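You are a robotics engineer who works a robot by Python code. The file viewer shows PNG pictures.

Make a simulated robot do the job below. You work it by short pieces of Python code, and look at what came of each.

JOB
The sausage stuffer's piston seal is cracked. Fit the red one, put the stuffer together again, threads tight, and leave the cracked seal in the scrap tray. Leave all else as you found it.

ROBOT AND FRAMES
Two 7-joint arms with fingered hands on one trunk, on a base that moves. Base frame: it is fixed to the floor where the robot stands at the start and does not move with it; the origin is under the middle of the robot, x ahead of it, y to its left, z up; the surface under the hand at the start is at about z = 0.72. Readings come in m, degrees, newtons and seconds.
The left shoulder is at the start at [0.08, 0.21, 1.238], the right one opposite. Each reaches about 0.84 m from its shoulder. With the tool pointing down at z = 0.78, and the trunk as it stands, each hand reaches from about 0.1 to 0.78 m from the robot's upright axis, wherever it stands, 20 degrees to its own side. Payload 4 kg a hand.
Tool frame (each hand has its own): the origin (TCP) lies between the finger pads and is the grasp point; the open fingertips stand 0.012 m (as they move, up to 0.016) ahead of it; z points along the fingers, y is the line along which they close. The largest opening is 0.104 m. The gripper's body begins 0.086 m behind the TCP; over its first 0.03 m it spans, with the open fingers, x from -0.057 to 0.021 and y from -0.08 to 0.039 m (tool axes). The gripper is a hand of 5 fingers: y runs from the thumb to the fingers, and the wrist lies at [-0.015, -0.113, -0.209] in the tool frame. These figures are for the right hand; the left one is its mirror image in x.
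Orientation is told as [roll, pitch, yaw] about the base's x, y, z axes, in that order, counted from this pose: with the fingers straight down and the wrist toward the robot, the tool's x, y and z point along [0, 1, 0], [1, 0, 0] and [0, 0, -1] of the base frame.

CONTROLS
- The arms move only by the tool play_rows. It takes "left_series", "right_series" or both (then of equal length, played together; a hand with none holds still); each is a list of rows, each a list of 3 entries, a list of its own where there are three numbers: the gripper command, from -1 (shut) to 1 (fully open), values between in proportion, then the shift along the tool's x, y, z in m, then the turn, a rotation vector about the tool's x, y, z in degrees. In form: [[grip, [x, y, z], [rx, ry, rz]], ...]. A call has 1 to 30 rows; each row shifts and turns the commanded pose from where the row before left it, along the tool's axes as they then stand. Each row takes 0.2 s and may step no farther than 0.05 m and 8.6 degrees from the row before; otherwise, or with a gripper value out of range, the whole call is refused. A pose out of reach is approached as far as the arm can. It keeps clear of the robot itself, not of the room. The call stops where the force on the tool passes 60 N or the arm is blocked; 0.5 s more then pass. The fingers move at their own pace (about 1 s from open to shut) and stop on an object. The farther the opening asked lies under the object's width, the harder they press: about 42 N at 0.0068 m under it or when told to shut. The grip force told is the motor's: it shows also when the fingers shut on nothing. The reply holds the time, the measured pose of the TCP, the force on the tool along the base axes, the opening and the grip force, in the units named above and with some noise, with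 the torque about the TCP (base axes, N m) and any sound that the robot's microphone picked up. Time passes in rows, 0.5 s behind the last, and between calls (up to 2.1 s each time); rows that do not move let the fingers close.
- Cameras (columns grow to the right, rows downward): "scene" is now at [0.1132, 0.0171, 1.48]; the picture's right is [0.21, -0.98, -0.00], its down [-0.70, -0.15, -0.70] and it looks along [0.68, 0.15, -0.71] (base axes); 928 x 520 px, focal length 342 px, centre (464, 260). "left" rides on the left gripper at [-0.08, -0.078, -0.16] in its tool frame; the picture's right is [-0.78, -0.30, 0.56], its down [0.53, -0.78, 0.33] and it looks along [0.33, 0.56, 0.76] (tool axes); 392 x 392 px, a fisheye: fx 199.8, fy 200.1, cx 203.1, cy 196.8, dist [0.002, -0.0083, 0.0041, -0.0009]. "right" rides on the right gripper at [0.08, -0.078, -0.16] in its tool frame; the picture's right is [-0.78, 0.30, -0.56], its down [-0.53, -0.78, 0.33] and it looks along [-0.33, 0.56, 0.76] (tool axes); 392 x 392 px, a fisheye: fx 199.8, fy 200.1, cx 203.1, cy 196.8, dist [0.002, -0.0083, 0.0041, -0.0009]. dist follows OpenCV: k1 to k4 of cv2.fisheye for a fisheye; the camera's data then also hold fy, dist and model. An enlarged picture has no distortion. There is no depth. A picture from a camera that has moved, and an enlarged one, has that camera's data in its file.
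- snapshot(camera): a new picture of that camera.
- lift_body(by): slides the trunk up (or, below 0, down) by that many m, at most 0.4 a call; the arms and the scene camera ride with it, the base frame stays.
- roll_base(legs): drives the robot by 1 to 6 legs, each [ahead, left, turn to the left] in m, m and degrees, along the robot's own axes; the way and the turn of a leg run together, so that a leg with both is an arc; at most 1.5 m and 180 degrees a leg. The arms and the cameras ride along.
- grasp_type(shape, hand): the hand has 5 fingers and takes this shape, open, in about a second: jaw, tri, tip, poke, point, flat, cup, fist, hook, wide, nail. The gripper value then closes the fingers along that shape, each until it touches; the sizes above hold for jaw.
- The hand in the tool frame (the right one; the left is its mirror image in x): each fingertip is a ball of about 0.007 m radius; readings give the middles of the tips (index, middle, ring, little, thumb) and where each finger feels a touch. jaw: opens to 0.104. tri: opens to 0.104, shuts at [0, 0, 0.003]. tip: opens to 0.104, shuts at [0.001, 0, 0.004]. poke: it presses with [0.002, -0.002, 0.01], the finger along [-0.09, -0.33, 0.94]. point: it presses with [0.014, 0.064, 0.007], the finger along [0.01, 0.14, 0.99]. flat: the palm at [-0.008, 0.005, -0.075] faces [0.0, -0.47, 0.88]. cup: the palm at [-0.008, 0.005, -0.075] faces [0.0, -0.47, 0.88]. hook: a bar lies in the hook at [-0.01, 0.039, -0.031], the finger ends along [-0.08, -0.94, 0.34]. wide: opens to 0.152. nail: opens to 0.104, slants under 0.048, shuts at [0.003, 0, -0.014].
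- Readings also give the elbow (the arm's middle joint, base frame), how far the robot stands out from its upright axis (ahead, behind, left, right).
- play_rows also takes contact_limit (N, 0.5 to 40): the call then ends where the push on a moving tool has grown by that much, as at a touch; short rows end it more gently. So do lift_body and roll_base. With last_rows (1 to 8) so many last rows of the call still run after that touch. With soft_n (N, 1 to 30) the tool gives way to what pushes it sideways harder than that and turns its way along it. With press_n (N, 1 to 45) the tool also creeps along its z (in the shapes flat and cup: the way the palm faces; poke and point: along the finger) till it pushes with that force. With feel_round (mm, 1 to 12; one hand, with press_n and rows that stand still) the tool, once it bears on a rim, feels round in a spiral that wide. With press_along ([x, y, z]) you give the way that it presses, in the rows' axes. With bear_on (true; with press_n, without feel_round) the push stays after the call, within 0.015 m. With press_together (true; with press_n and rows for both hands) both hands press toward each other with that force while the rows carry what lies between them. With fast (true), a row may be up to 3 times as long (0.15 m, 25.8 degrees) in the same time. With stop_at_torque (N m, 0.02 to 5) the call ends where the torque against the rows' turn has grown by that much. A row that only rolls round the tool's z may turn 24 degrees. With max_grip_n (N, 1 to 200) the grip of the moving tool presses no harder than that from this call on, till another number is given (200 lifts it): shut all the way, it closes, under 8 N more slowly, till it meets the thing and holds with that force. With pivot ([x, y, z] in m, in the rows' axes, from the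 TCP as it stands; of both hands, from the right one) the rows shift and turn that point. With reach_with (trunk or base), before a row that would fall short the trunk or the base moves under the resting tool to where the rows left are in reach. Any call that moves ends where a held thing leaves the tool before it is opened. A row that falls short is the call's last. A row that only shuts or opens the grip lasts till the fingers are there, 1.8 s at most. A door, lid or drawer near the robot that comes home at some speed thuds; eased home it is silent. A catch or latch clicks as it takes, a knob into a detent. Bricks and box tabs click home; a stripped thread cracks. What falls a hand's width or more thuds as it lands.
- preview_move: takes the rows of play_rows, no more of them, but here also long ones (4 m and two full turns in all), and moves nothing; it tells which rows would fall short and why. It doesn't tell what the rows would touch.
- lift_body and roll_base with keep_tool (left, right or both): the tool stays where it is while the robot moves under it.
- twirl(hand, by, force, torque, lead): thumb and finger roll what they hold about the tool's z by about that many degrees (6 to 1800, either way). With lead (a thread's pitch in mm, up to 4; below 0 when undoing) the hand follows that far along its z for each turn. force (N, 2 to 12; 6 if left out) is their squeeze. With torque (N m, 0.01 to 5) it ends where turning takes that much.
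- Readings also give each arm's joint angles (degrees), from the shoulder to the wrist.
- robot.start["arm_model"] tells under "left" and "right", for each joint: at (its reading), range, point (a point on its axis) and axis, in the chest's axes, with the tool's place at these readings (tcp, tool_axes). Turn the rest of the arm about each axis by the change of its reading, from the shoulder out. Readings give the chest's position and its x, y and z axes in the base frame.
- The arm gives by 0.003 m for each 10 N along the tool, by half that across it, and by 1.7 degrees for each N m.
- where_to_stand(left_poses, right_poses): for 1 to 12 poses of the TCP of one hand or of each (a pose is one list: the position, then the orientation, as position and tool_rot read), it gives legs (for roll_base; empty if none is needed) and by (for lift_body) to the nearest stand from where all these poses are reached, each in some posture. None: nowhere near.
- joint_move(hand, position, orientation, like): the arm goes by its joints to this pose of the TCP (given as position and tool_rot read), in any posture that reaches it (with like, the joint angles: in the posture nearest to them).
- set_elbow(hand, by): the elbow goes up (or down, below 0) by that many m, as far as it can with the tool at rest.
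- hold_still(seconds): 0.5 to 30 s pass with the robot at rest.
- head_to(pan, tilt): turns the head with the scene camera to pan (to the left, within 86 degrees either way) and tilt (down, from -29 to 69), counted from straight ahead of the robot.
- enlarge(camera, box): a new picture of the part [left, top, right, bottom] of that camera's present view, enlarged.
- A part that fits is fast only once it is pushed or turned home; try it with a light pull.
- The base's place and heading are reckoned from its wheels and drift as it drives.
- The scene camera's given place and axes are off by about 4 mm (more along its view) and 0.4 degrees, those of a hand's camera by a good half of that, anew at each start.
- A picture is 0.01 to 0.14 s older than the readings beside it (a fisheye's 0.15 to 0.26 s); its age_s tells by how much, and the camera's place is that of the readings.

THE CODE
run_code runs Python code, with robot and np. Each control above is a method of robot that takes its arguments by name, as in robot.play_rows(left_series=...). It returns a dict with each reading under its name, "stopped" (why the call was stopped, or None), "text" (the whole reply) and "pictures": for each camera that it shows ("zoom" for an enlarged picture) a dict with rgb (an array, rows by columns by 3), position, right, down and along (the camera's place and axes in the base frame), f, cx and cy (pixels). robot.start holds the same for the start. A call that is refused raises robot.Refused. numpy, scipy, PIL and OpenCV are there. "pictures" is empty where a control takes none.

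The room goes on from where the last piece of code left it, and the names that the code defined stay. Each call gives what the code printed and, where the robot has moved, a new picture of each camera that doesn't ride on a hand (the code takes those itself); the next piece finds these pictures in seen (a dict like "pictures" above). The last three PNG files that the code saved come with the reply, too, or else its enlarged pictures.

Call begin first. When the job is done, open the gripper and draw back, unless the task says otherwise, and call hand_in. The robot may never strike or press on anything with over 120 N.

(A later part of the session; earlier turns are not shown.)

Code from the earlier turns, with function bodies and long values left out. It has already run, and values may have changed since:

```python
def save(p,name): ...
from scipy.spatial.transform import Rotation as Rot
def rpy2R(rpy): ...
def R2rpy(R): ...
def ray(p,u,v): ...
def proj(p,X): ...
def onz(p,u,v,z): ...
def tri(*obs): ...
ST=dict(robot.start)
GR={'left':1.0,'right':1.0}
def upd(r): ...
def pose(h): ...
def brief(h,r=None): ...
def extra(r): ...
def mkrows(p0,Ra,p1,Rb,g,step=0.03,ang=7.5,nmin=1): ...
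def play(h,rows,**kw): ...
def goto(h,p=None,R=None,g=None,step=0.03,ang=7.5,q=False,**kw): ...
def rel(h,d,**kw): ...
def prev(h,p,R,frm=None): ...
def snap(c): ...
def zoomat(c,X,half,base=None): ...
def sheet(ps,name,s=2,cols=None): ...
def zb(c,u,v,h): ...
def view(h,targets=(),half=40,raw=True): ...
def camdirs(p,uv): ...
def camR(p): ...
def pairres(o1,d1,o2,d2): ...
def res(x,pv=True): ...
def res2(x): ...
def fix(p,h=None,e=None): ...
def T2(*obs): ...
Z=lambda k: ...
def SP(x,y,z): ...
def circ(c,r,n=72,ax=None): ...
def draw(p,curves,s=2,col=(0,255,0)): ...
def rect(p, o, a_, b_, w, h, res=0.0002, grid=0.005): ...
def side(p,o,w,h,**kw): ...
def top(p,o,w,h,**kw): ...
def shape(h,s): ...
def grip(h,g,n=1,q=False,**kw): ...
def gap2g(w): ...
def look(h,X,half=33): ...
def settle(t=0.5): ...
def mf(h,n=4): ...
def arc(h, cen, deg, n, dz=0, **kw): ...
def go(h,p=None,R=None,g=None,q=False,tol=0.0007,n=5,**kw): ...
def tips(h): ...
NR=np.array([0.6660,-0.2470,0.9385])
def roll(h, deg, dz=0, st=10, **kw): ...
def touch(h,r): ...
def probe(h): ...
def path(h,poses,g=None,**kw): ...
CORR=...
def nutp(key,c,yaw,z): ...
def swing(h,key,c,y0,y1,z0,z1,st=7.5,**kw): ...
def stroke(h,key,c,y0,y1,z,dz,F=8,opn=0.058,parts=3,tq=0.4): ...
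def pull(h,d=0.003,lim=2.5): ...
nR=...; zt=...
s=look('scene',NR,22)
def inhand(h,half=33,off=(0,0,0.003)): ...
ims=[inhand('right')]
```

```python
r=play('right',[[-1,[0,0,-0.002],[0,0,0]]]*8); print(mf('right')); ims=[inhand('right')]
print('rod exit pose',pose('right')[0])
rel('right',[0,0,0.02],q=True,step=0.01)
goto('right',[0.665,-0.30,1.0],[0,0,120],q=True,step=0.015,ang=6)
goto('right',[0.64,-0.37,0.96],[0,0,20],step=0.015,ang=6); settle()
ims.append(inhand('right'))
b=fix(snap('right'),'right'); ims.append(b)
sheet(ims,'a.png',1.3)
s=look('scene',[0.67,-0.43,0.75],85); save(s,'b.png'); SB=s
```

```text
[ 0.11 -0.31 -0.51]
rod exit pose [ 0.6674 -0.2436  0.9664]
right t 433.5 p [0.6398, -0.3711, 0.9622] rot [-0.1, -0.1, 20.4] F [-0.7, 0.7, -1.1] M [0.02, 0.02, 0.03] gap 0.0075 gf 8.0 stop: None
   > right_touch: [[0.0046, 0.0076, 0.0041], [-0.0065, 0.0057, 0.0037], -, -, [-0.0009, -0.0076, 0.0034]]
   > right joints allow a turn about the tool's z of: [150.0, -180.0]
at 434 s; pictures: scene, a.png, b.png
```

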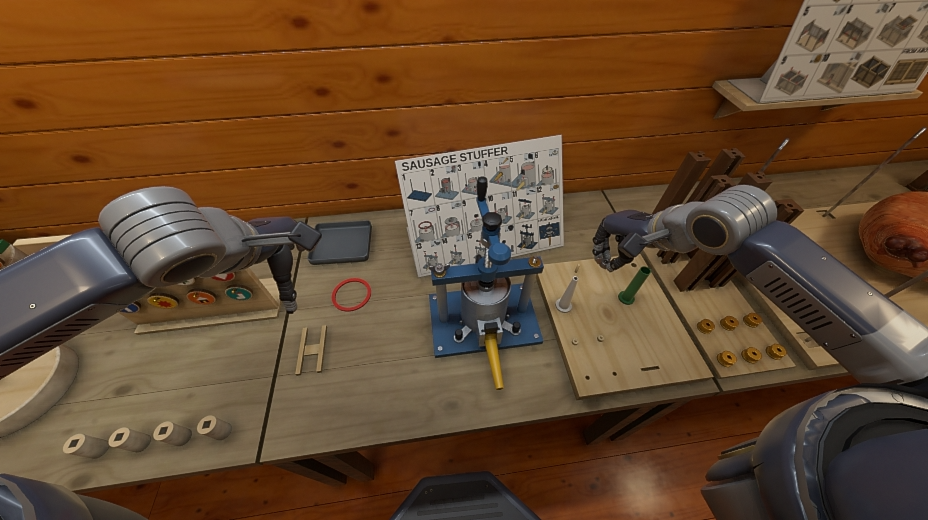

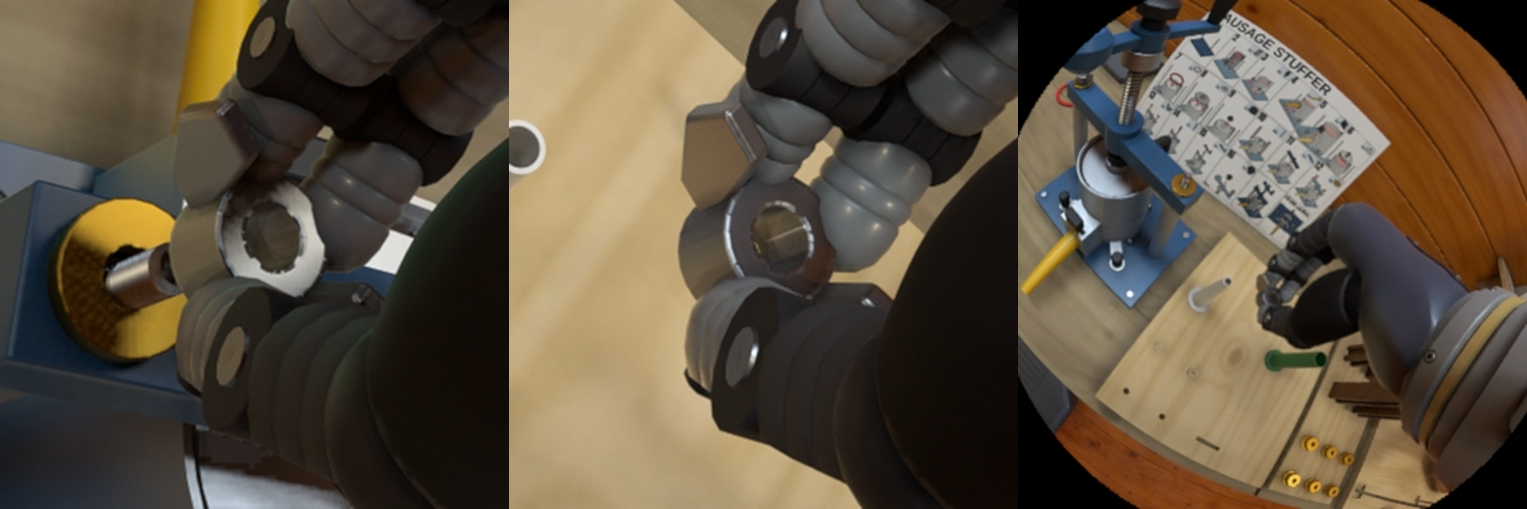

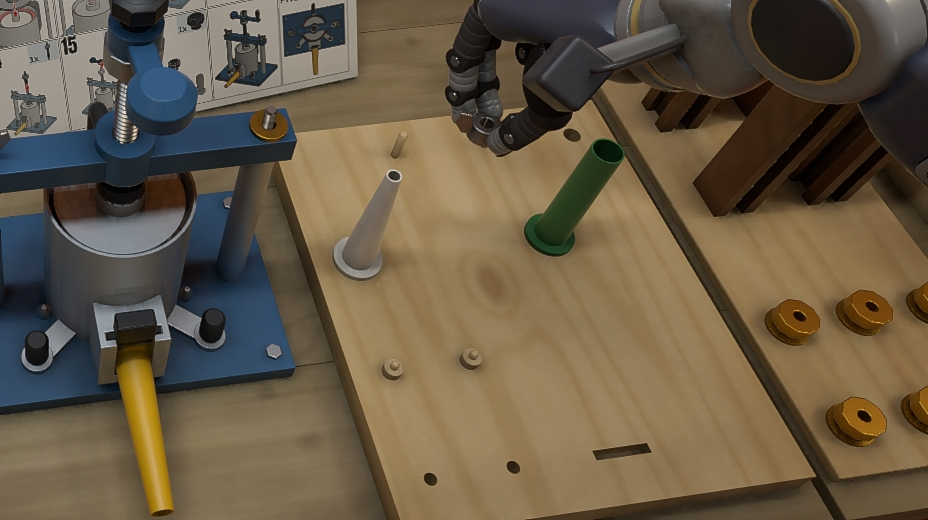

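```python
print('peg1',T2((Z(12),628,440),(Z(11),560,702),(SB,788,726)))
print('peg2',T2((Z(12),693,338),(Z(11),616,638),(SB,946,706)))
print('white top',T2((Z(12),487,144),(Z(11),437,422),(SB,788,352)))
print('green top',T2((Z(11),605,290),(SB,1214,300)))
print('corner',T2((Z(12),28,305),(SB,530,264)))
zs=[look('right',X,30) for X in ([0.58,-0.37,0.75],[0.52,-0.42,0.745])]
sheet(zs,'a.png',2); 
for n,(u,v) in dict(hole=(572,135),h1=(430,479),h2=(513,467),slot=(622,451),FR=(814,478),BR=(588,99),knot=(492,283),white=(358,257),green=(550,233),tp=(395,157)).items(): print(n,onz(SB,u,v,0.745))
```

```text
peg1 (array([ 0.5765, -0.3549,  0.7582]), array([0.2, 0.8, 0.8]))
peg2 (array([ 0.5862, -0.4147,  0.7577]), array([0.8, 0.7, 0.4]))
white top (array([ 0.6707, -0.3459,  0.861 ]), array([0.3, 0.2, 0.1]))
green top (array([ 0.6959, -0.5038,  0.8608]), array([0.9, 0.9]))
corner (array([ 0.7912, -0.2853,  0.7535]), array([1., 1.]))
hole [ 0.8009 -0.5544  0.745 ]
h1 [ 0.4977 -0.3686  0.745 ]
h2 [ 0.5071 -0.4281  0.745 ]
slot [ 0.5199 -0.5077  0.745 ]
FR [ 0.5031 -0.6345  0.745 ]
BR [ 0.842  -0.5806  0.745 ]
knot [ 0.6528 -0.4491  0.745 ]
white [ 0.6744 -0.3481  0.745 ]
green [ 0.6999 -0.5073  0.745 ]
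tp [ 0.7741 -0.396   0.745 ]
at 434 s; pictures: a.png
```

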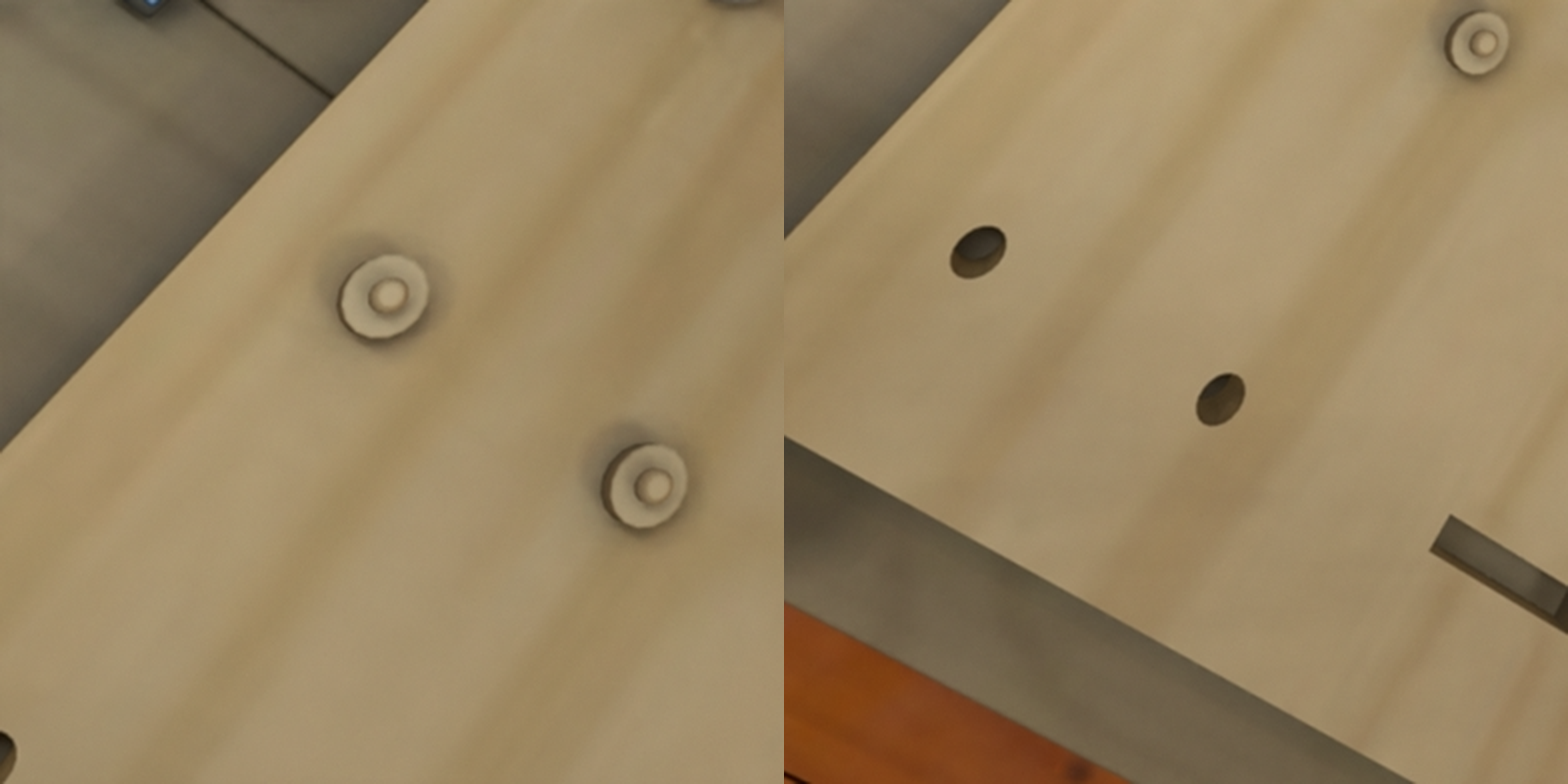

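```python
goto('right',[0.585,-0.50,0.95],[0,0,9],q=True,step=0.02)
go('right',[0.585,-0.50,0.775],[0,0,9],step=0.02,n=1)
print(ST['right_elbow'],ST['right_joint angles'])
def down(h,d,lim=3,st=0.001,**kw):
    p,R=pose(h); n=int(np.ceil(d/st)); v=(R.T@np.array([0,0,-d/n])).tolist()
    r=play(h,[[GR[h],v,[0,0,0]]]*n,contact_limit=lim,**kw); brief(h,r); return r
r=down('right',0.022,3); print(mf('right'),ST['right_touch'])
sheet([inhand('right')],'a.png',2)
```

```text
right t 440.2 p [0.5847, -0.5002, 0.7748] rot [0.0, 0.2, 9.0] F [0.5, 0.7, -0.8] M [0.01, -0.03, -0.02] gap 0.0076 gf 8.1 stop: None
   err mm [-0.3 -0.2 -0.2] iters 1
[0.1826, -0.55, 1.0545] [103.7, 51.8, -107.2, 86.0, 60.3, -37.7, -14.5]
right t 444.8 p [0.5843, -0.4991, 0.7589] rot [0.0, 0.2, 9.0] F [-0.8, 0.0, -0.1] M [0.01, 0.02, 0.01] gap 0.0076 gf 7.9 stop: stopped in row 20 (right hand): the force on the tool changed by as much as was asked; the commanded pose now lies on the row's line, as far along as the tool got
[-0.15  0.1  -0.18] [[0.0059, 0.0074, 0.0038], [-0.0052, 0.0054, 0.0038], None, None, [-0.0004, -0.0093, 0.0031]]
at 446 s; pictures: scene, a.png
```

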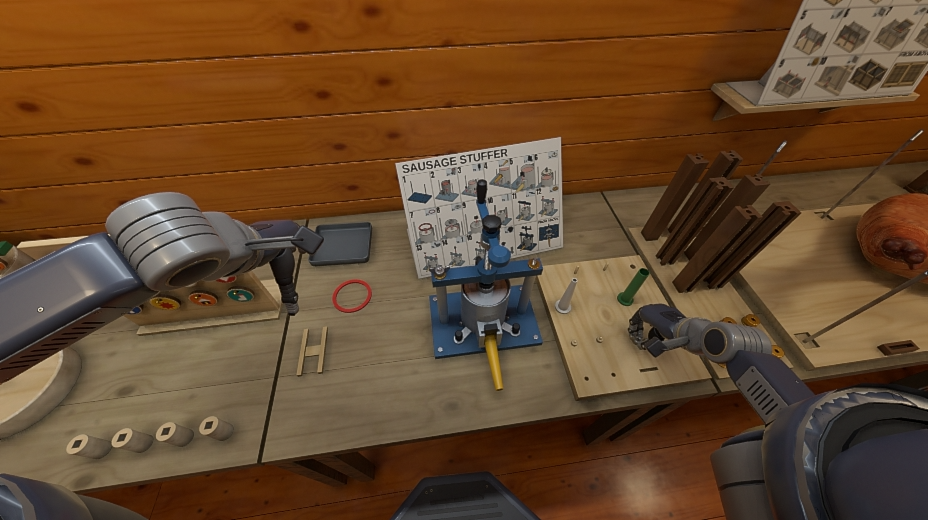

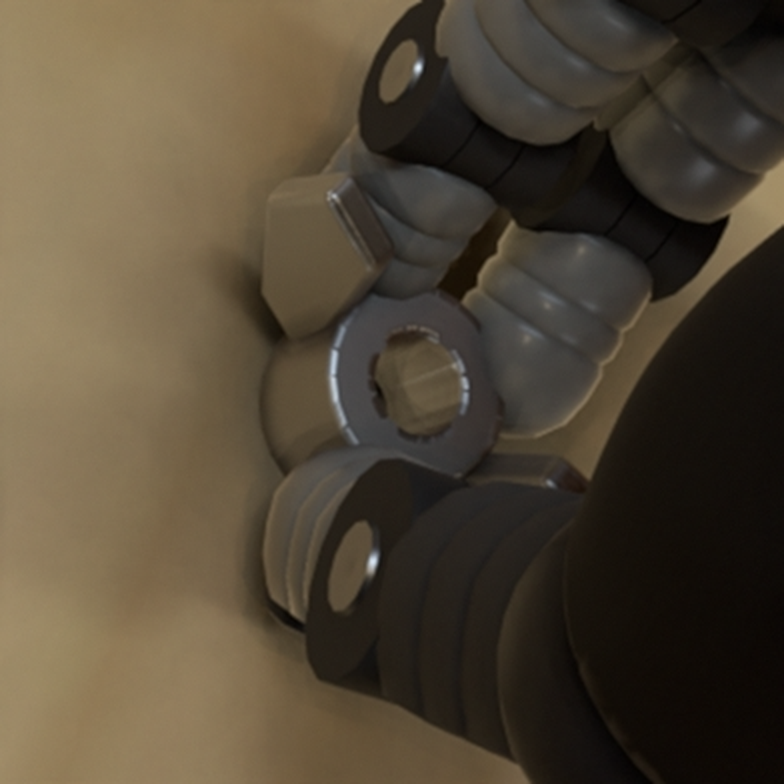

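```python
def release(h,w=0.045):
    grip(h,-1,n=3,max_grip_n=2,q=True)
    g0=ST[h+'_finger_gap']
    play(h,[[gap2g(x),[0,0,0],[0,0,0]] for x in np.linspace(min(g0+0.008,w),w,5)])
release('right',0.042); ims=[inhand('right')]
PARK={'nutR':pose('right')}
rel('right',[0,0,0.03],step=0.008,q=True); settle()
z=look('right',[0.5845,-0.499,0.76],33); ims.append(z); ims.append(top(z,[0.5845,-0.499,0.7595],0.06,0.06,res=0.06/392))
sheet(ims,'a.png',1.3)
goto('right',[0.585,-0.48,0.98],[0,0,9],q=True)
shape('right','nail'); grip('right',gap2g(0.038),q=True,max_grip_n=20); print(ST['right_fingertips'],ST['right_finger_gap'])
go('right',[NR[0],NR[1],0.965],[0,0,9],n=1); print(ST['right_joint angles'])
z=look('right',[NR[0],NR[1],0.9255],33)
sheet([draw(z,tips('right')),top(z,[NR[0],NR[1],0.9255],0.06,0.06,res=0.06/784)],'b.png',1)
```

```text
[[0.0016, 0.0232, -0.0142], [-0.009, -0.0032, -0.047], [-0.0249, -0.0066, -0.0557], [-0.037, -0.008, -0.062], [0.0008, -0.0254, -0.0165]] 0.0354
right t 460.2 p [0.666, -0.2468, 0.9656] rot [0.2, 0.0, 9.1] F [0.4, 0.2, 0.1] M [0.0, 0.01, -0.01] gap 0.0381 gf 0.2 stop: None
   err mm [0.  0.2 0.6] iters 1
[54.6, 68.4, -87.2, 106.5, 42.6, -73.0, 48.9]
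at 460 s; pictures: scene, a.png, b.png
```

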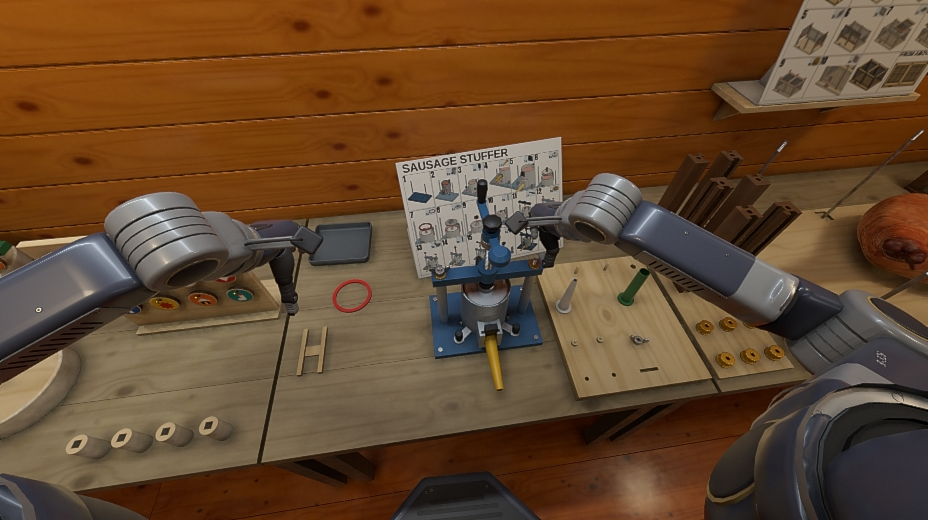

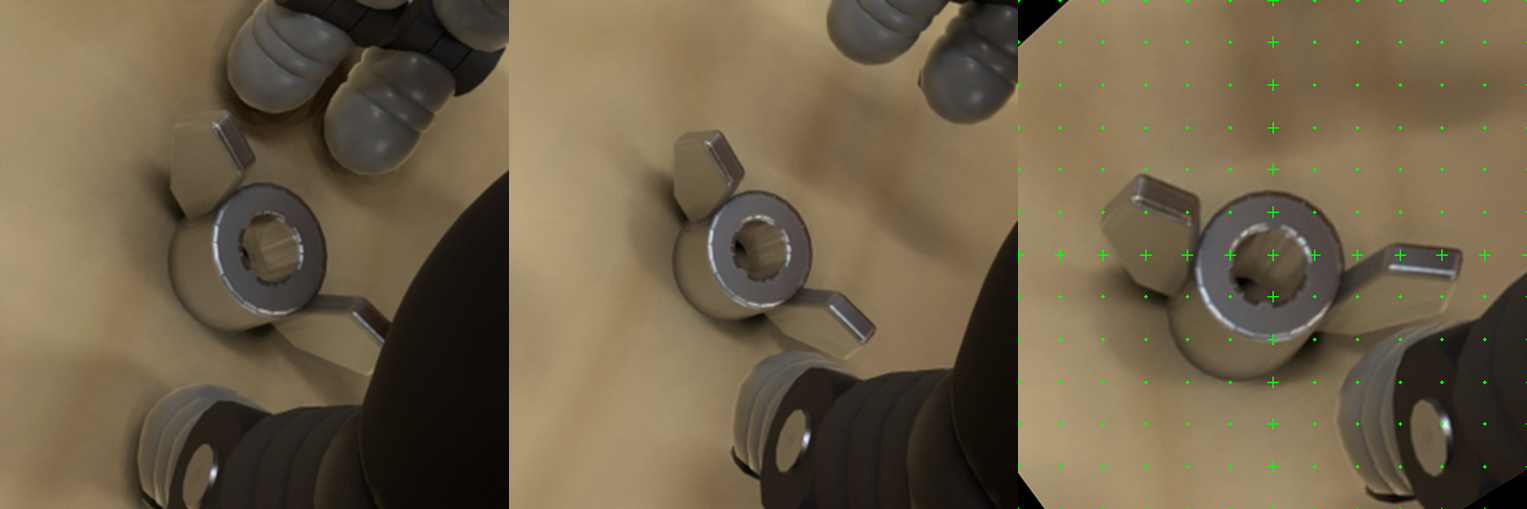

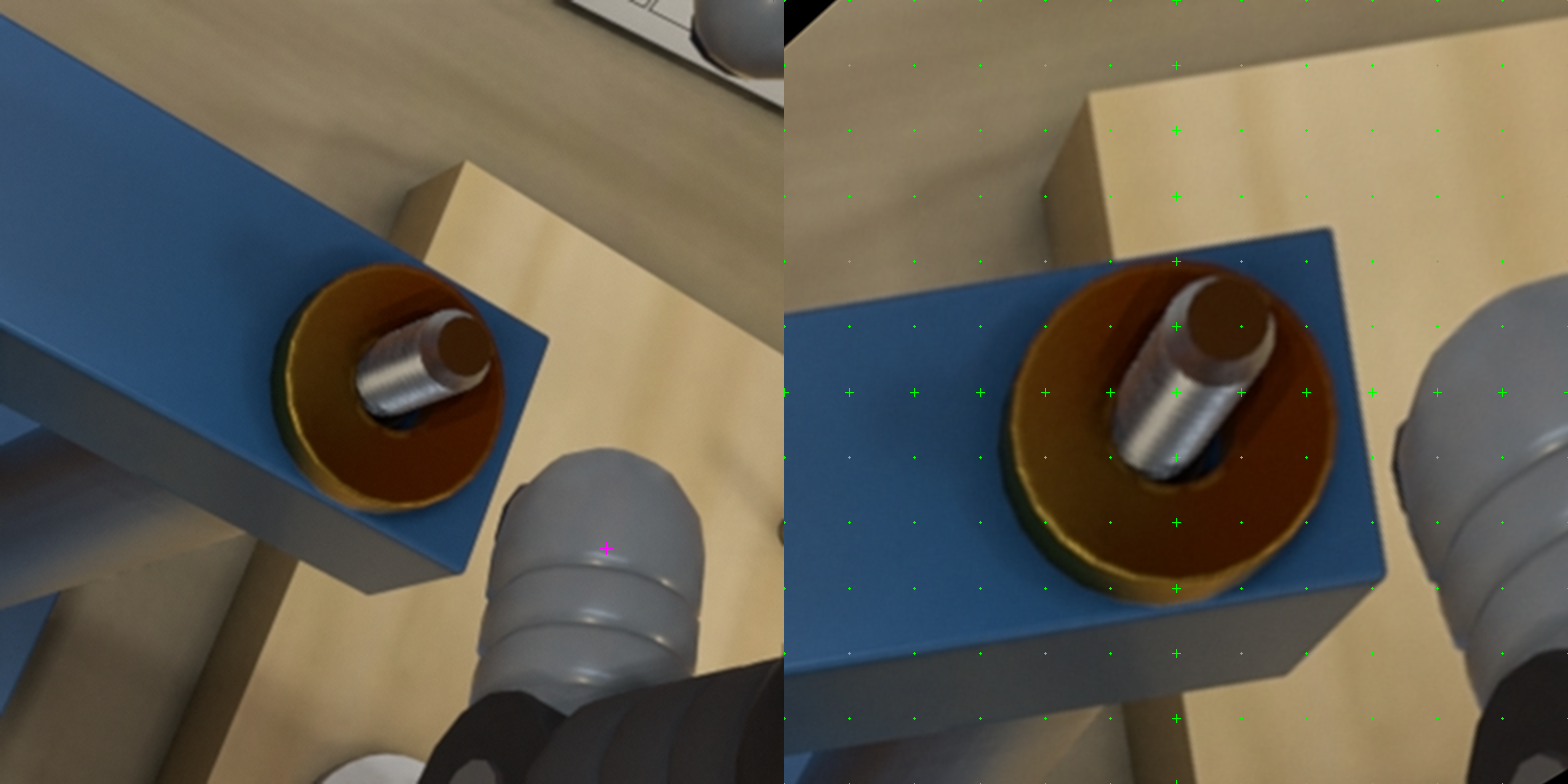

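```python
rel('right',[0,0,0.02],q=True)
goto('right',[0.62,-0.42,1.02],[0,0,20],q=True); shape('right','tri')
shape('left','tri'); grip('left',gap2g(0.058),q=True,max_grip_n=20)
NL=np.array([0.6355,-0.0583,0.9385])
goto('left',[0.62,0.03,1.02],[0,0,0],q=True)
go('left',[NL[0],NL[1],0.97],[0,0,9],n=1)
print(ST['left_joint angles'],ST['left_elbow'])
for sg,n in ((1,23),(-1,3)):
    print(robot.preview_move(left_series=[[0,[0,0,0.032],[0,0,0]]]+[[0,[0,0,0],[0,0,sg*7.5]]]*n)['text'])
z=look('left',NL,33)
sheet([draw(z,[circ(NL,0.0085)]+tips('left')),top(z,NL,0.06,0.06,res=0.06/784)],'a.png',1)
```

```text
left t 473.9 p [0.6354, -0.057, 0.9702] rot [-0.2, 0.1, 8.8] F [0.5, 0.3, 0.0] M [-0.01, -0.02, 0.0] gap 0.0571 gf 0.0 stop: None
   err mm [-0.1  1.3  0.2] iters 1
[16.5, 78.5, -91.4, 96.1, 41.6, -85.3, 84.3] [0.4532, 0.2373, 1.1775]
every row is in reach
left fingertips at the last pose, as now bent (base frame): [[0.599, -0.06, 0.935], [0.604, -0.077, 0.935], [0.65, -0.08, 0.994], [0.655, -0.091, 1.0], [0.671, -0.048, 0.936]]
every row is in reach
left fingertips at the last pose, as now bent (base frame): [[0.671, -0.047, 0.935], [0.662, -0.032, 0.935], [0.617, -0.04, 0.994], [0.609, -0.031, 1.0], [0.604, -0.078, 0.936]]
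at 476 s; pictures: scene, a.png
```

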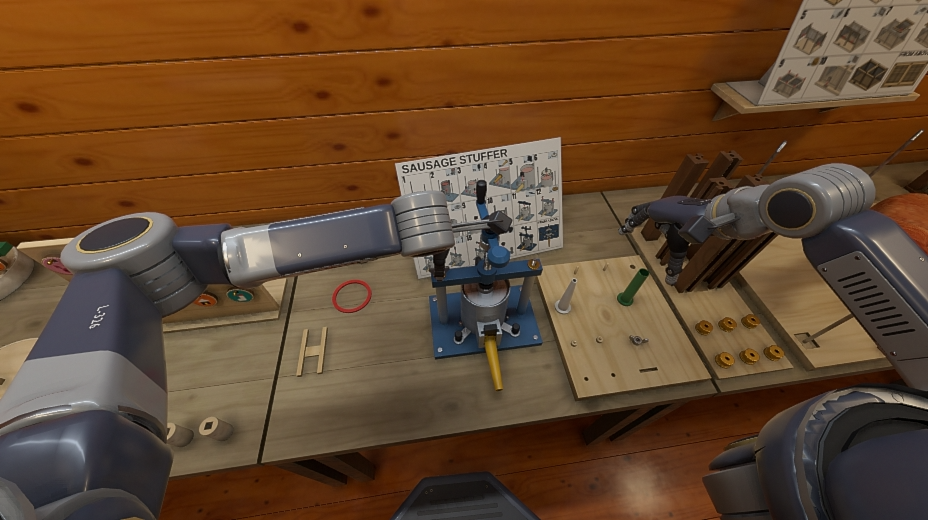

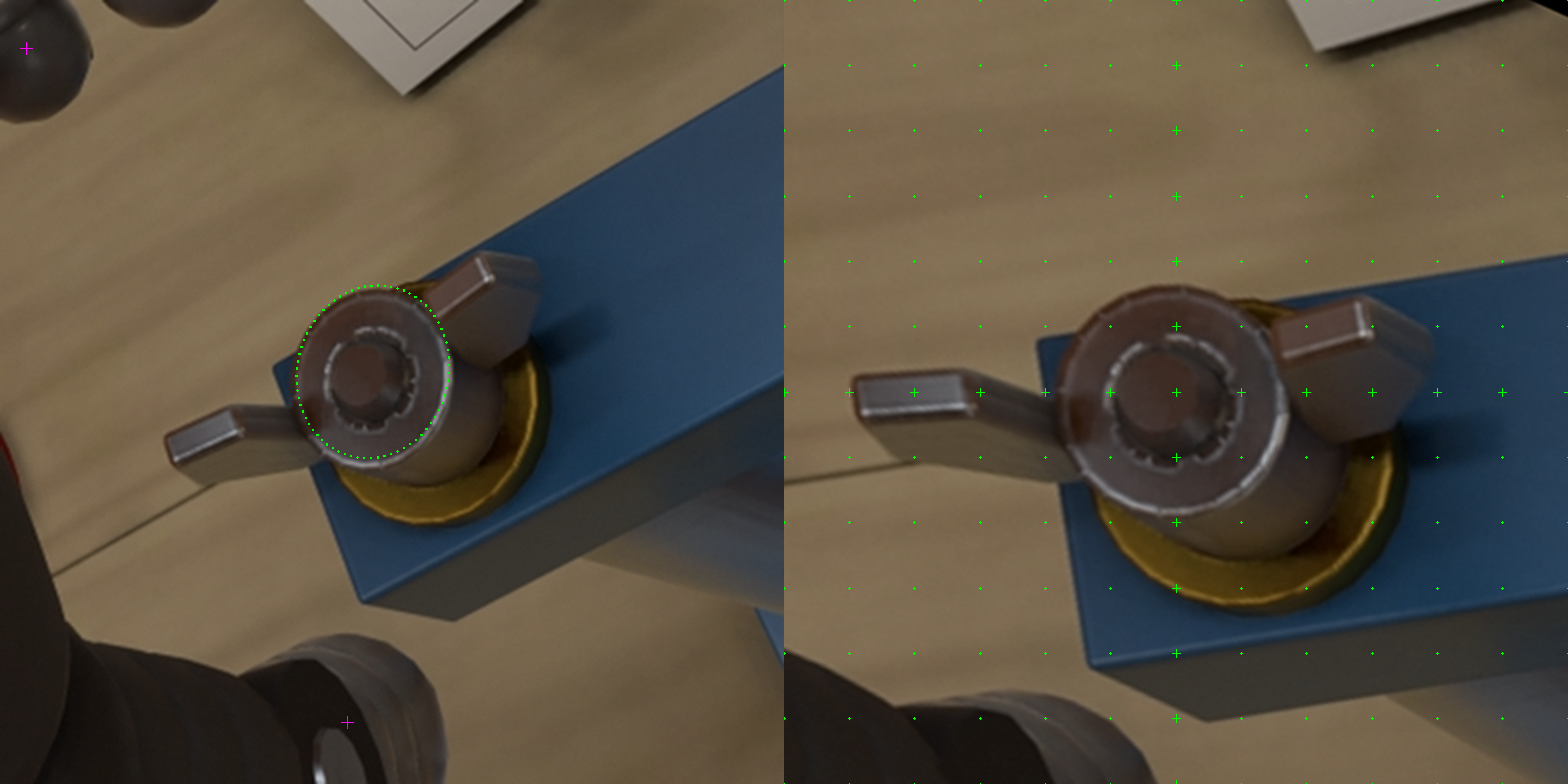

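```python
go('left',[NL[0],NL[1],0.938],[0,0,9],contact_limit=4,step=0.01,n=1)
r=roll('left',15,st=5,contact_limit=4); ims=[]; LV=[]
for i in range(6):
    settle(); brief('left'); z=look('left',NL,33); LV.append(z); ims.append(top(z,NL,0.05,0.05,res=0.0001))
    if i==5: break
    r=roll('left',-36,st=6,contact_limit=4)
    if r['stopped']: extra(r); break
print(ST['left_joint angles'])
sheet(ims,'a.png',1,3)
```

```text
left t 482.0 p [0.638, -0.0595, 0.9383] rot [-0.1, 0.0, 9.2] F [0.3, -0.9, 0.2] M [-0.01, 0.02, 0.0] gap 0.0571 gf 0.1 stop: None
   err mm [ 2.5 -1.2  0.3] iters 1
left t 484.3 p [0.6349, -0.06, 0.9381] rot [0.3, -0.4, 24.3] F [-1.0, -0.3, 0.4] M [0.01, 0.01, 0.0] gap 0.0571 gf 0.1 stop: None
left t 488.0 p [0.6347, -0.0603, 0.9384] rot [0.2, -0.2, -11.6] F [1.0, 0.5, -0.4] M [-0.02, -0.01, 0.01] gap 0.0571 gf 0.0 stop: None
left t 491.9 p [0.6357, -0.0593, 0.939] rot [0.3, 0.0, -47.6] F [0.3, -0.4, 0.3] M [0.01, -0.01, 0.02] gap 0.0571 gf 0.2 stop: None
left t 495.9 p [0.6367, -0.059, 0.9373] rot [0.4, 0.1, -83.7] F [-0.5, 0.2, -1.1] M [0.0, -0.01, 0.01] gap 0.0571 gf 0.2 stop: None
left t 499.6 p [0.6369, -0.0596, 0.9378] rot [0.3, 0.0, -119.7] F [-0.6, -0.1, 0.4] M [0.01, 0.01, 0.02] gap 0.0571 gf 0.0 stop: None
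left t 503.4 p [0.6369, -0.0592, 0.9374] rot [0.0, 0.1, -155.7] F [0.4, 0.5, 0.6] M [-0.01, 0.01, 0.03] gap 0.0571 gf 0.1 stop: None
[-5.8, 80.1, -86.0, 26.6, 111.0, -106.0, -126.8]
at 505 s; pictures: scene, a.png
```

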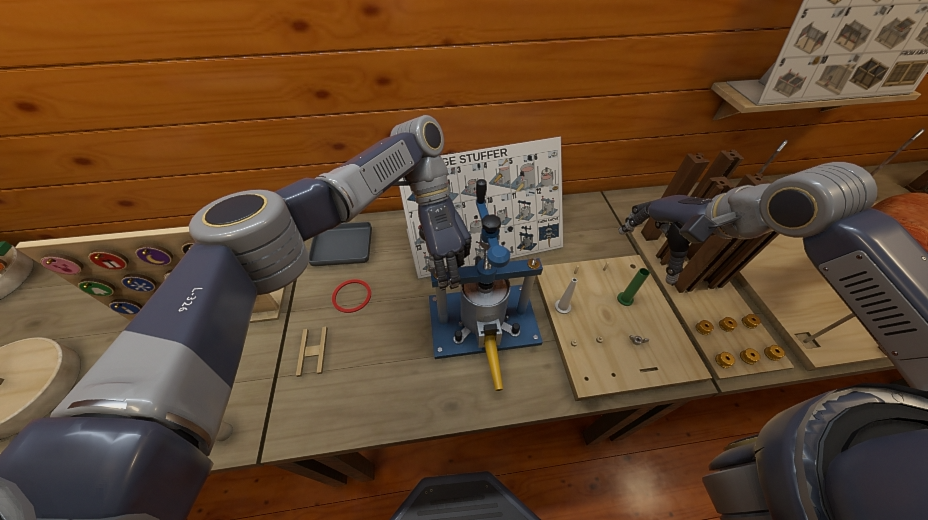

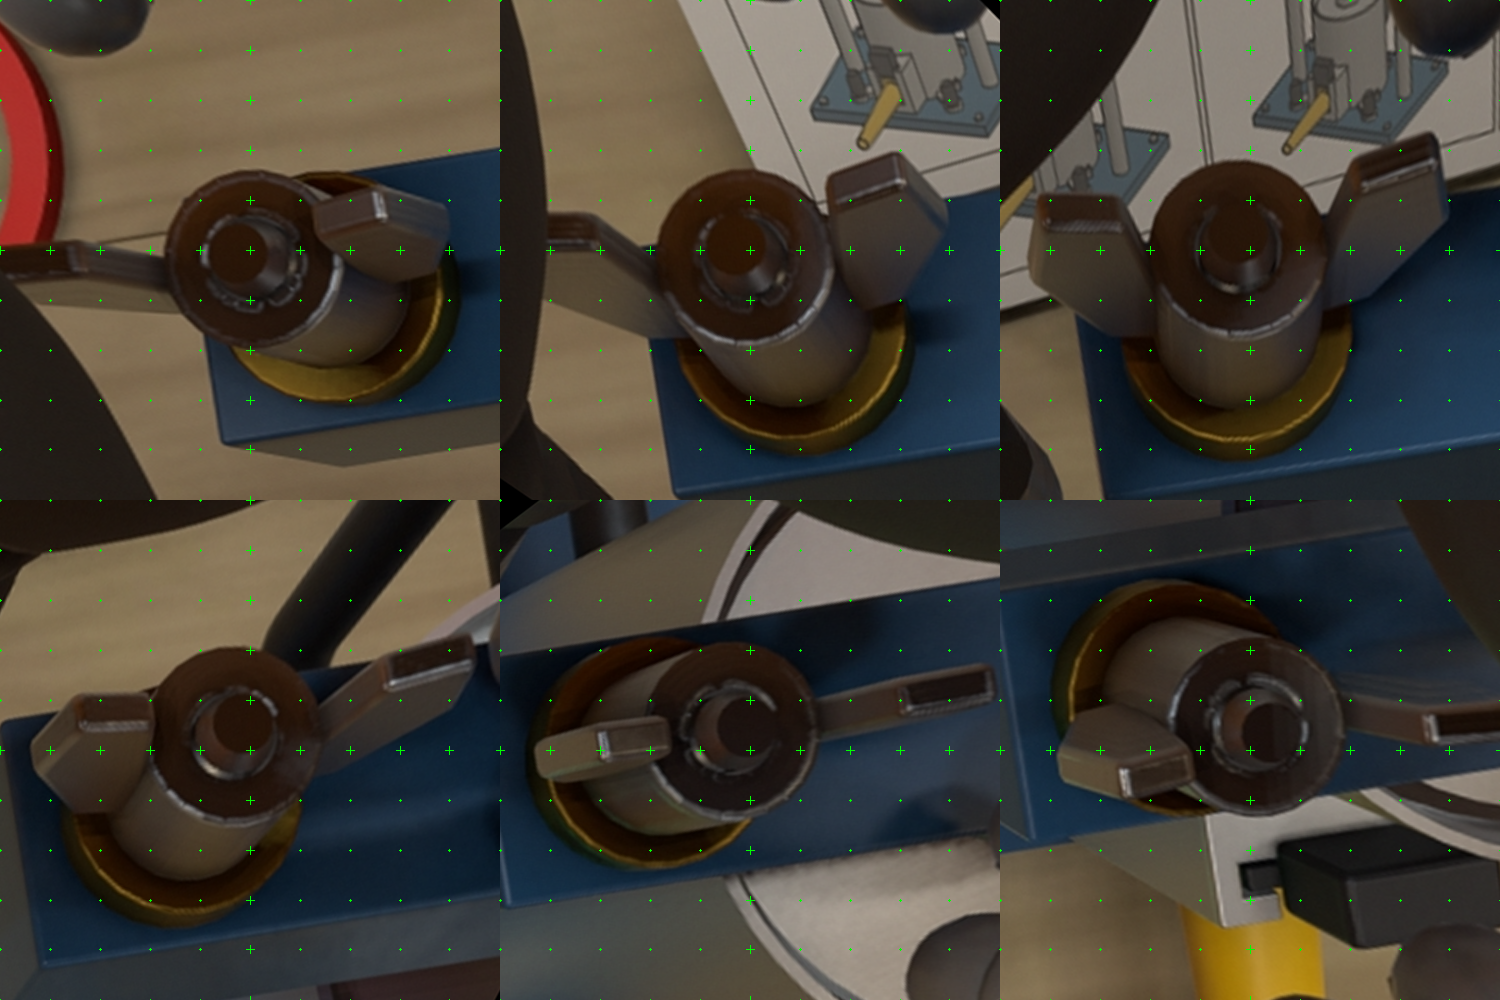

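```python
CORR['L']=(np.array([-170,-156,-120,-84,-48,-12,24,40.]),np.array([[2.5,-1],[2.5,-0.6],[2.0,1.7],[1.7,1.6],[0.2,1.2],[-0.7,0.5],[-0.9,-0.4],[-0.9,-0.4]])/1000)
zl=0.9375
go('left',nutp('L',NL,-156,zl),[0,0,-156],n=1,tol=0.001)
grip('left',-1,n=1,max_grip_n=8,q=True); r=grip('left',-1,n=4,max_grip_n=16)
for a_ in range(-156,-108,8):
    r=swing('left','L',NL,a_,a_+8,zl,zl,st=4,stop_at_torque=0.5); print(ST['left_tool_rot'],ST['left_moment'],ST['left_wrist_force'],r['stopped'])
ims=[top(look('left',NL,33),NL,0.05,0.05,res=0.0001)]
grip('left',-1,n=2,max_grip_n=9,q=True)
for a_ in (-108,-64,-20):
    r=swing('left','L',NL,a_,a_+44,zl,zl,stop_at_torque=0.5); print(ST['left_tool_rot'],ST['left_moment'],mf('left'),r['stopped'])
grip('left',gap2g(0.058),q=True); nL=1; zl+=0.0006
ims+=[top(look('left',NL,33),NL,0.05,0.05,res=0.0001)]
sheet(ims,'a.png',1)
```

```text
left t 508.0 p [0.638, -0.0594, 0.938] rot [-0.2, 0.0, -156.1] F [0.3, 0.4, 0.6] M [-0.01, 0.0, 0.03] gap 0.0571 gf 0.0 stop: None
   err mm [ 0.  -0.5  0.5] iters 0
left t 512.2 p [0.6374, -0.0592, 0.9382] rot [-0.2, -0.1, -156.2] F [-4.1, 0.5, 0.5] M [0.0, 0.02, -0.03] gap 0.007 gf 16.0 stop: None
   > left_mean force: [-2.86, 0.26, 0.59]
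   > left_touch: [[-0.0075, 0.0074, 0.0044], [0.0089, 0.0053, 0.0041], -, -, [0.0011, -0.0073, 0.0036]]
   > right_mean force: [-0.16, -0.11, 0.0]
   > left joints allow a turn about the tool's z of: [30.0, -290.0]
[-0.2, 0.2, -148.2] [-0.01, 0.03, -0.06] [-3.9, 2.2, 0.7] None
[0.0, -0.3, -139.9] [-0.04, 0.03, -0.06] [-3.1, 1.7, 3.1] None
[0.2, -0.1, -131.9] [-0.02, 0.02, -0.02] [-3.3, -1.3, 2.2] None
[0.1, 0.0, -124.4] [-0.04, 0.06, -0.05] [-5.6, -1.8, 5.6] None
[0.0, -0.3, -116.3] [-0.09, 0.01, -0.03] [-5.3, -3.4, 4.3] None
[0.0, -0.3, -107.4] [-0.1, -0.02, -0.04] [-8.4, -4.5, 7.3] None
[0.2, -0.2, -64.3] [-0.02, -0.02, 0.0] [-2.49 -6.21  5.93] None
[0.7, -0.1, -19.7] [-0.03, 0.01, -0.03] [ 0.44 -3.44  5.7 ] None
[0.3, 0.1, 23.7] [0.01, 0.02, -0.03] [ 0.08 -1.89  8.6 ] None
at 534 s; pictures: scene, a.png
```

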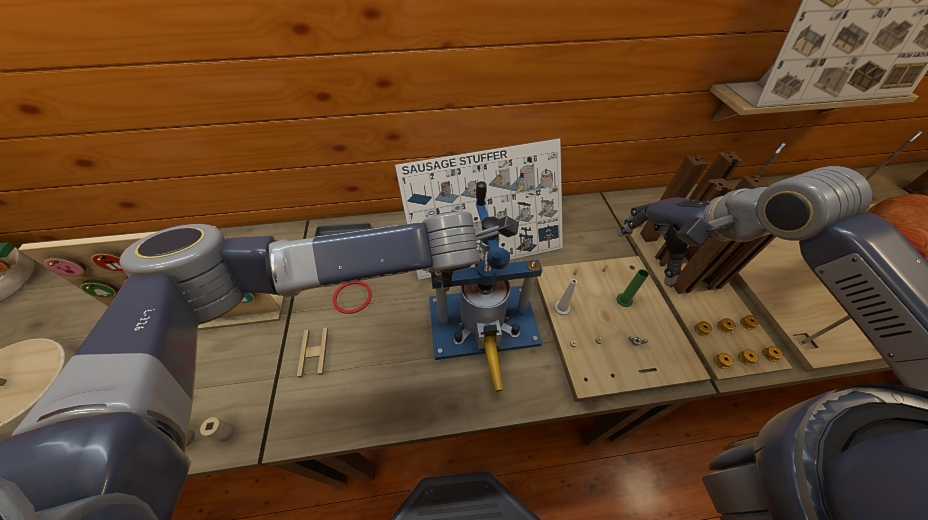

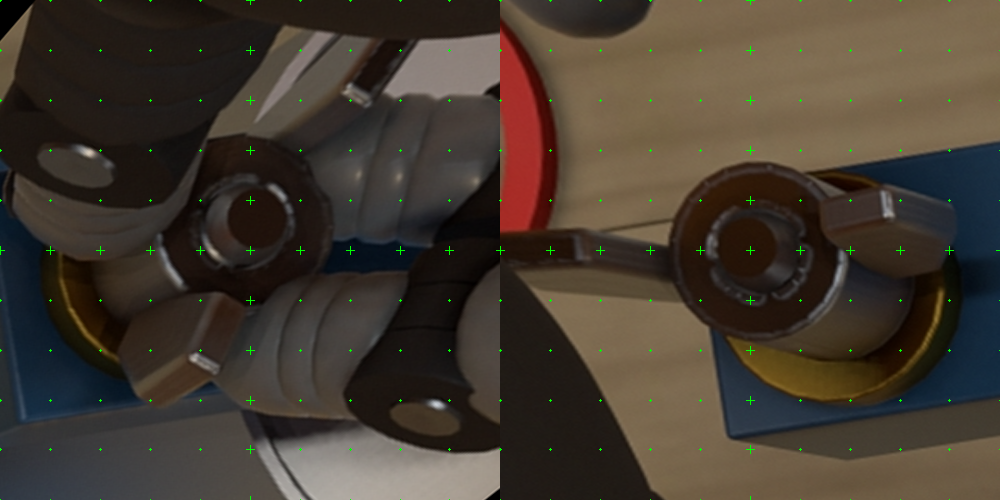

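```python
CMD={}
def sync(h,k=1.0):
    p,R=pose(h)
    if h not in CMD or k>=1: CMD[h]=(p,R); return
    cp,cR=CMD[h]
    CMD[h]=(cp+k*(p-cp),cR@Rot.from_rotvec(k*Rot.from_matrix(cR.T@R).as_rotvec()).as_matrix())
def integ(c,rows,pivot=None):
    p,R=c; piv=np.zeros(3) if pivot is None else np.array(pivot); q=p+R@piv
    for g,s,w in rows:
        q=q+R@np.array(s); R=R@Rot.from_rotvec(w,degrees=True).as_matrix()
    return q-R@piv,R
def play(h,rows,**kw):
    r=None
    for i in range(0,len(rows),30):
        rr=rows[i:i+30]
        r=upd(robot.play_rows(**{h+'_series':rr},**kw)); GR[h]=rr[-1][0]
        if r['stopped'] or 'out of reach' in r['text'] or 'press_n' in kw or 'soft_n' in kw: sync(h)
        else: CMD[h]=integ(CMD[h],rr,kw.get('pivot'))
        if r['stopped'] or 'out of reach' in r['text']: break
    return r
def toR(R): return rpy2R(R) if np.shape(R)==(3,) else np.array(R)
def goto(h,p=None,R=None,g=None,step=0.03,ang=7.5,q=False,free=True,**kw):
    p0,Ra=CMD[h]
    p=p0 if p is None else np.array(p,float); R=Ra if R is None else toR(R); g=GR[h] if g is None else g
    r=play(h,mkrows(p0,Ra,p,R,g,step,ang),**kw)
    if free and not r['stopped']: sync(h,0.25)
    if not q or r['stopped'] or 'out of reach' in r['text']: brief(h,r)
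    if r['stopped'] or 'out of reach' in r['text']: extra(r)
    return r
def rel(h,d,**kw): return goto(h,CMD[h][0]+np.array(d),CMD[h][1],**kw)
def go(h,p=None,R=None,g=None,q=False,tol=0.0007,n=4,**kw):
    p=CMD[h][0] if p is None else np.array(p,float); R=CMD[h][1] if R is None else toR(R)
    r=goto(h,p,R,g,q=True,**kw)
    if r['stopped'] or 'out of reach' in r['text']: return r
    for i in range(n+1):
        settle(); p0,Ra=pose(h)
        if (np.linalg.norm(p0-p)<tol and Rot.from_matrix(Ra.T@R).magnitude()<np.radians(0.45)) or i==n: break
        sync(h,0.5); r=goto(h,p,R,q=True,free=False,**{a:b for a,b in kw.items() if a=='contact_limit'})
        if r['stopped']: return r
    if not q: brief(h); print('   err mm',np.round((pose(h)[0]-p)*1000,1),'iters',i)
    return r
def path(h,poses,g=None,**kw):
    p0,Ra=CMD[h]; rows=[]; g=GR[h] if g is None else g
    for p,R in poses:
        R=toR(R); rows+=mkrows(p0,Ra,np.array(p,float),R,g,0.03,8.3); p0,Ra=np.array(p,float),R
    return play(h,rows,**kw)
def cyaw(h): return R2rpy(CMD[h][1])[2]
settle(); sync('left'); sync('right')
print(pose('left')[0])
def stroke(h,key,c,y0,y1,z,dz,F=8,parts=2,tq=0.4,pic=True):
    if abs(cyaw(h)-y0)>3: swing(h,key,c,cyaw(h),y0,CMD[h][0][2],z); sync(h,0.4)
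    go(h,nutp(key,c,y0,z),[0,0,y0],q=True,n=1,tol=0.0012)
    pic=look(h,[c[0],c[1],z],33) if pic else None
    grip(h,-1,n=1,max_grip_n=F,q=True); log=[np.round(mf(h),1)]
    for k in range(parts):
        a_=y0+(y1-y0)*k/parts; b_=y0+(y1-y0)*(k+1)/parts
        r=swing(h,key,c,a_,b_,z+dz*k/parts,z+dz*(k+1)/parts,stop_at_torque=tq)
        log.append(np.round(mf(h),1))
        if r['stopped']: print('STOP',r['stopped']); extra(r); break
    print('z %.4f'%pose(h)[0][2],'gap',ST[h+'_finger_gap'],*log)
    return pic,r
ims=[]
for i in range(7):
    pic,r=stroke('left','L',NL,-156,24,zl,0.00062); zl+=0.00062; nL+=1
    ims.append(pic)
    if r['stopped']: break
    grip('left',gap2g(0.058),q=True)
ims.append(look('left',NL,33))
sheet(ims,'a.png',1,4); print(nL,zl)
```

```text
[ 0.6369 -0.0588  0.9388]
z 0.9372 gap 0.0065 [-2.4 -0.8  0.5] [-0.3 -4.5  0.2] [ 2.4 -1.2  1.2]
z 0.9377 gap 0.0111 [-0.8  1.  -0.1] [-3.3 -0.4  0.4] [ 0.3 -3.7  3.2]
z 0.9386 gap 0.0105 [-2.5  0.5  0.3] [-2.9 -0.4  1.4] [-0.1 -0.2  0.1]
z 0.9382 gap 0.0101 [-1.7  0.  -0.1] [-1.7 -0.9 -0.2] [ 2.7 -1.8  0.2]
z 0.9397 gap 0.0082 [-2.8 -0.   0.2] [-0.6 -2.9  0.5] [ 3.1 -2.1  1.1]
z 0.9420 gap 0.0118 [-2.1  0.9  0. ] [-1.5 -0.7  0.5] [ 1.8 -0.9  1.2]
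z 0.9423 gap 0.0106 [-2.1  1.1  0. ] [-1.2 -2.7  0.3] [ 1.3 -3.9  0.1]
8 0.9424399999999997
at 710 s; pictures: scene, a.png
```

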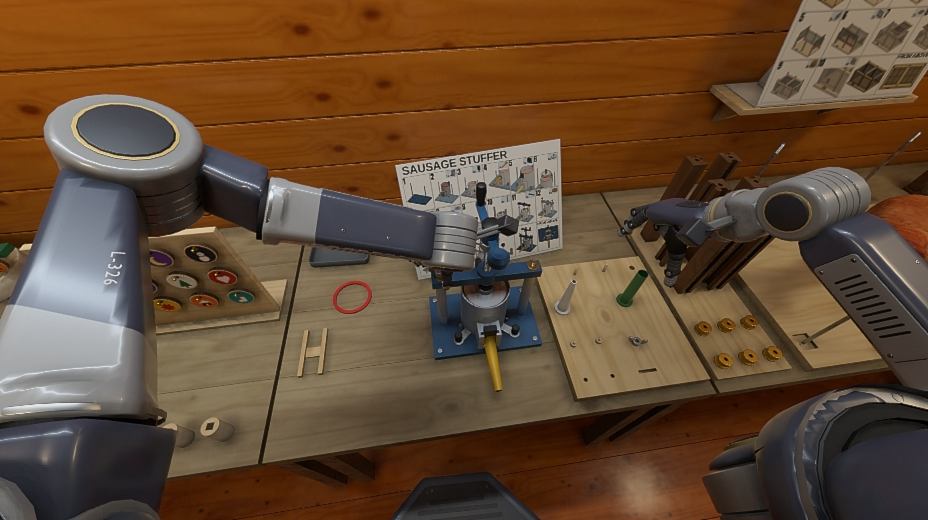

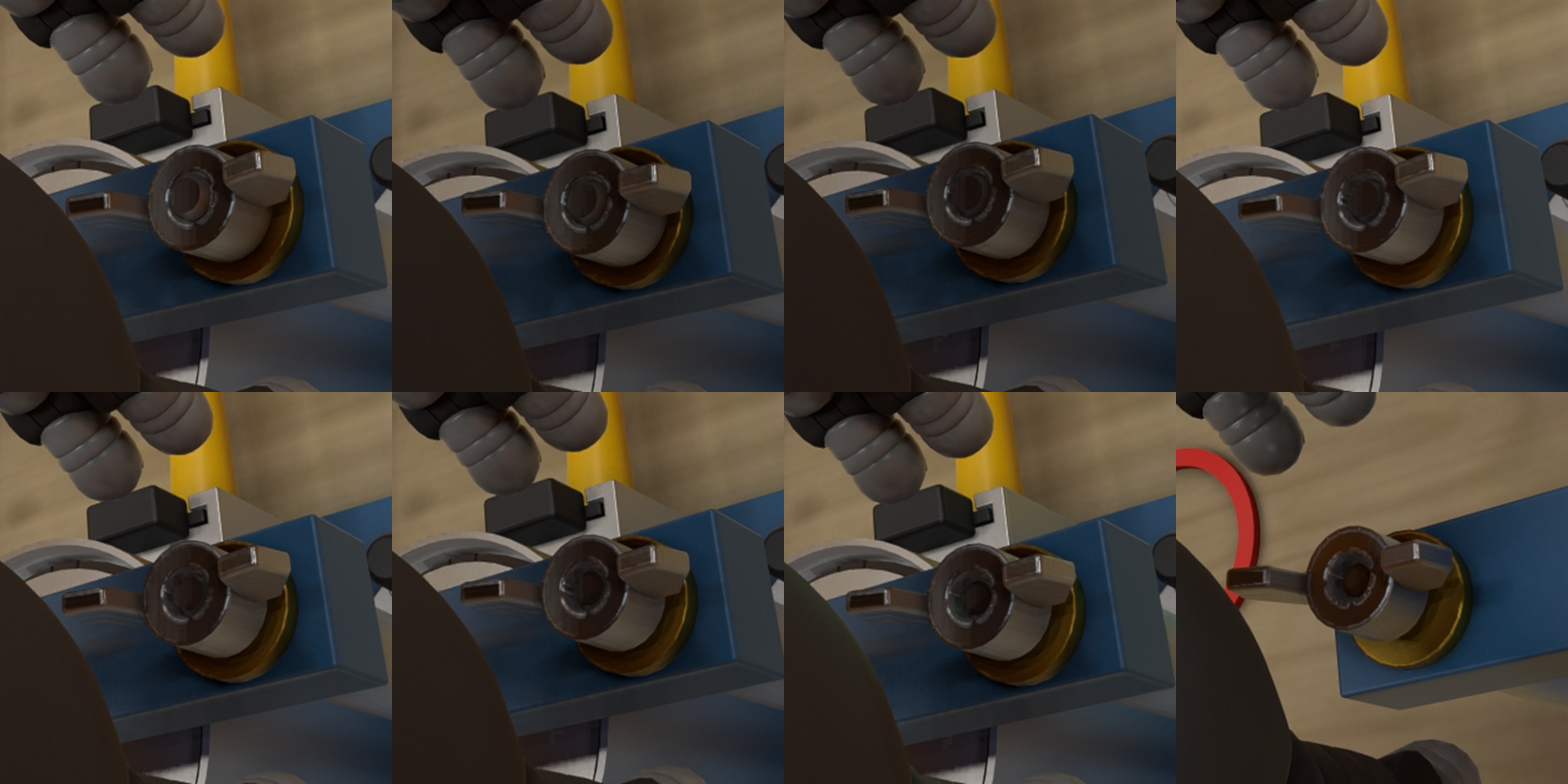

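```python
print(ST['left_joint angles'],ST['left_elbow'])
def pull(h,d=0.005):
    f0=mf(h); z0=pose(h)[0][2]; a_=inhand(h)
    r=play(h,[[GR[h],[0,0,-d/5],[0,0,0]]]*5,contact_limit=4.5)
    f1=mf(h); print('   pull dz %.1f mm'%((pose(h)[0][2]-z0)*1000),'F',f0,f1,r['stopped'] is not None)
    return (r['stopped'] is None) and f1[2]>-1.8,[a_,inhand(h)]
ims=[]
for i in range(3):
    pic,r=stroke('left','L',NL,-156,24,zl,0.00062); zl+=0.00062; nL+=1
    if r['stopped']: break
    fr,pp=pull('left'); ims+=pp
    if fr: print('FREE?'); break
    grip('left',gap2g(0.058),q=True)
sheet(ims,'a.png',1.3,2); print(nL,zl)
```

```text
[4.2, 97.6, -117.1, 90.4, 59.9, -74.5, 115.0] [0.4777, 0.1764, 1.2875]
z 0.9421 gap 0.01 [-2.8  1.3  0.1] [-1.   0.1 -0.2] [-0.2  0.1 -0. ]
   pull dz 6.2 mm F [-0.05  0.2  -0.12] [-0.17  0.31 -0.42] False
FREE?
9 0.9430599999999997
at 741 s; pictures: scene, a.png
```

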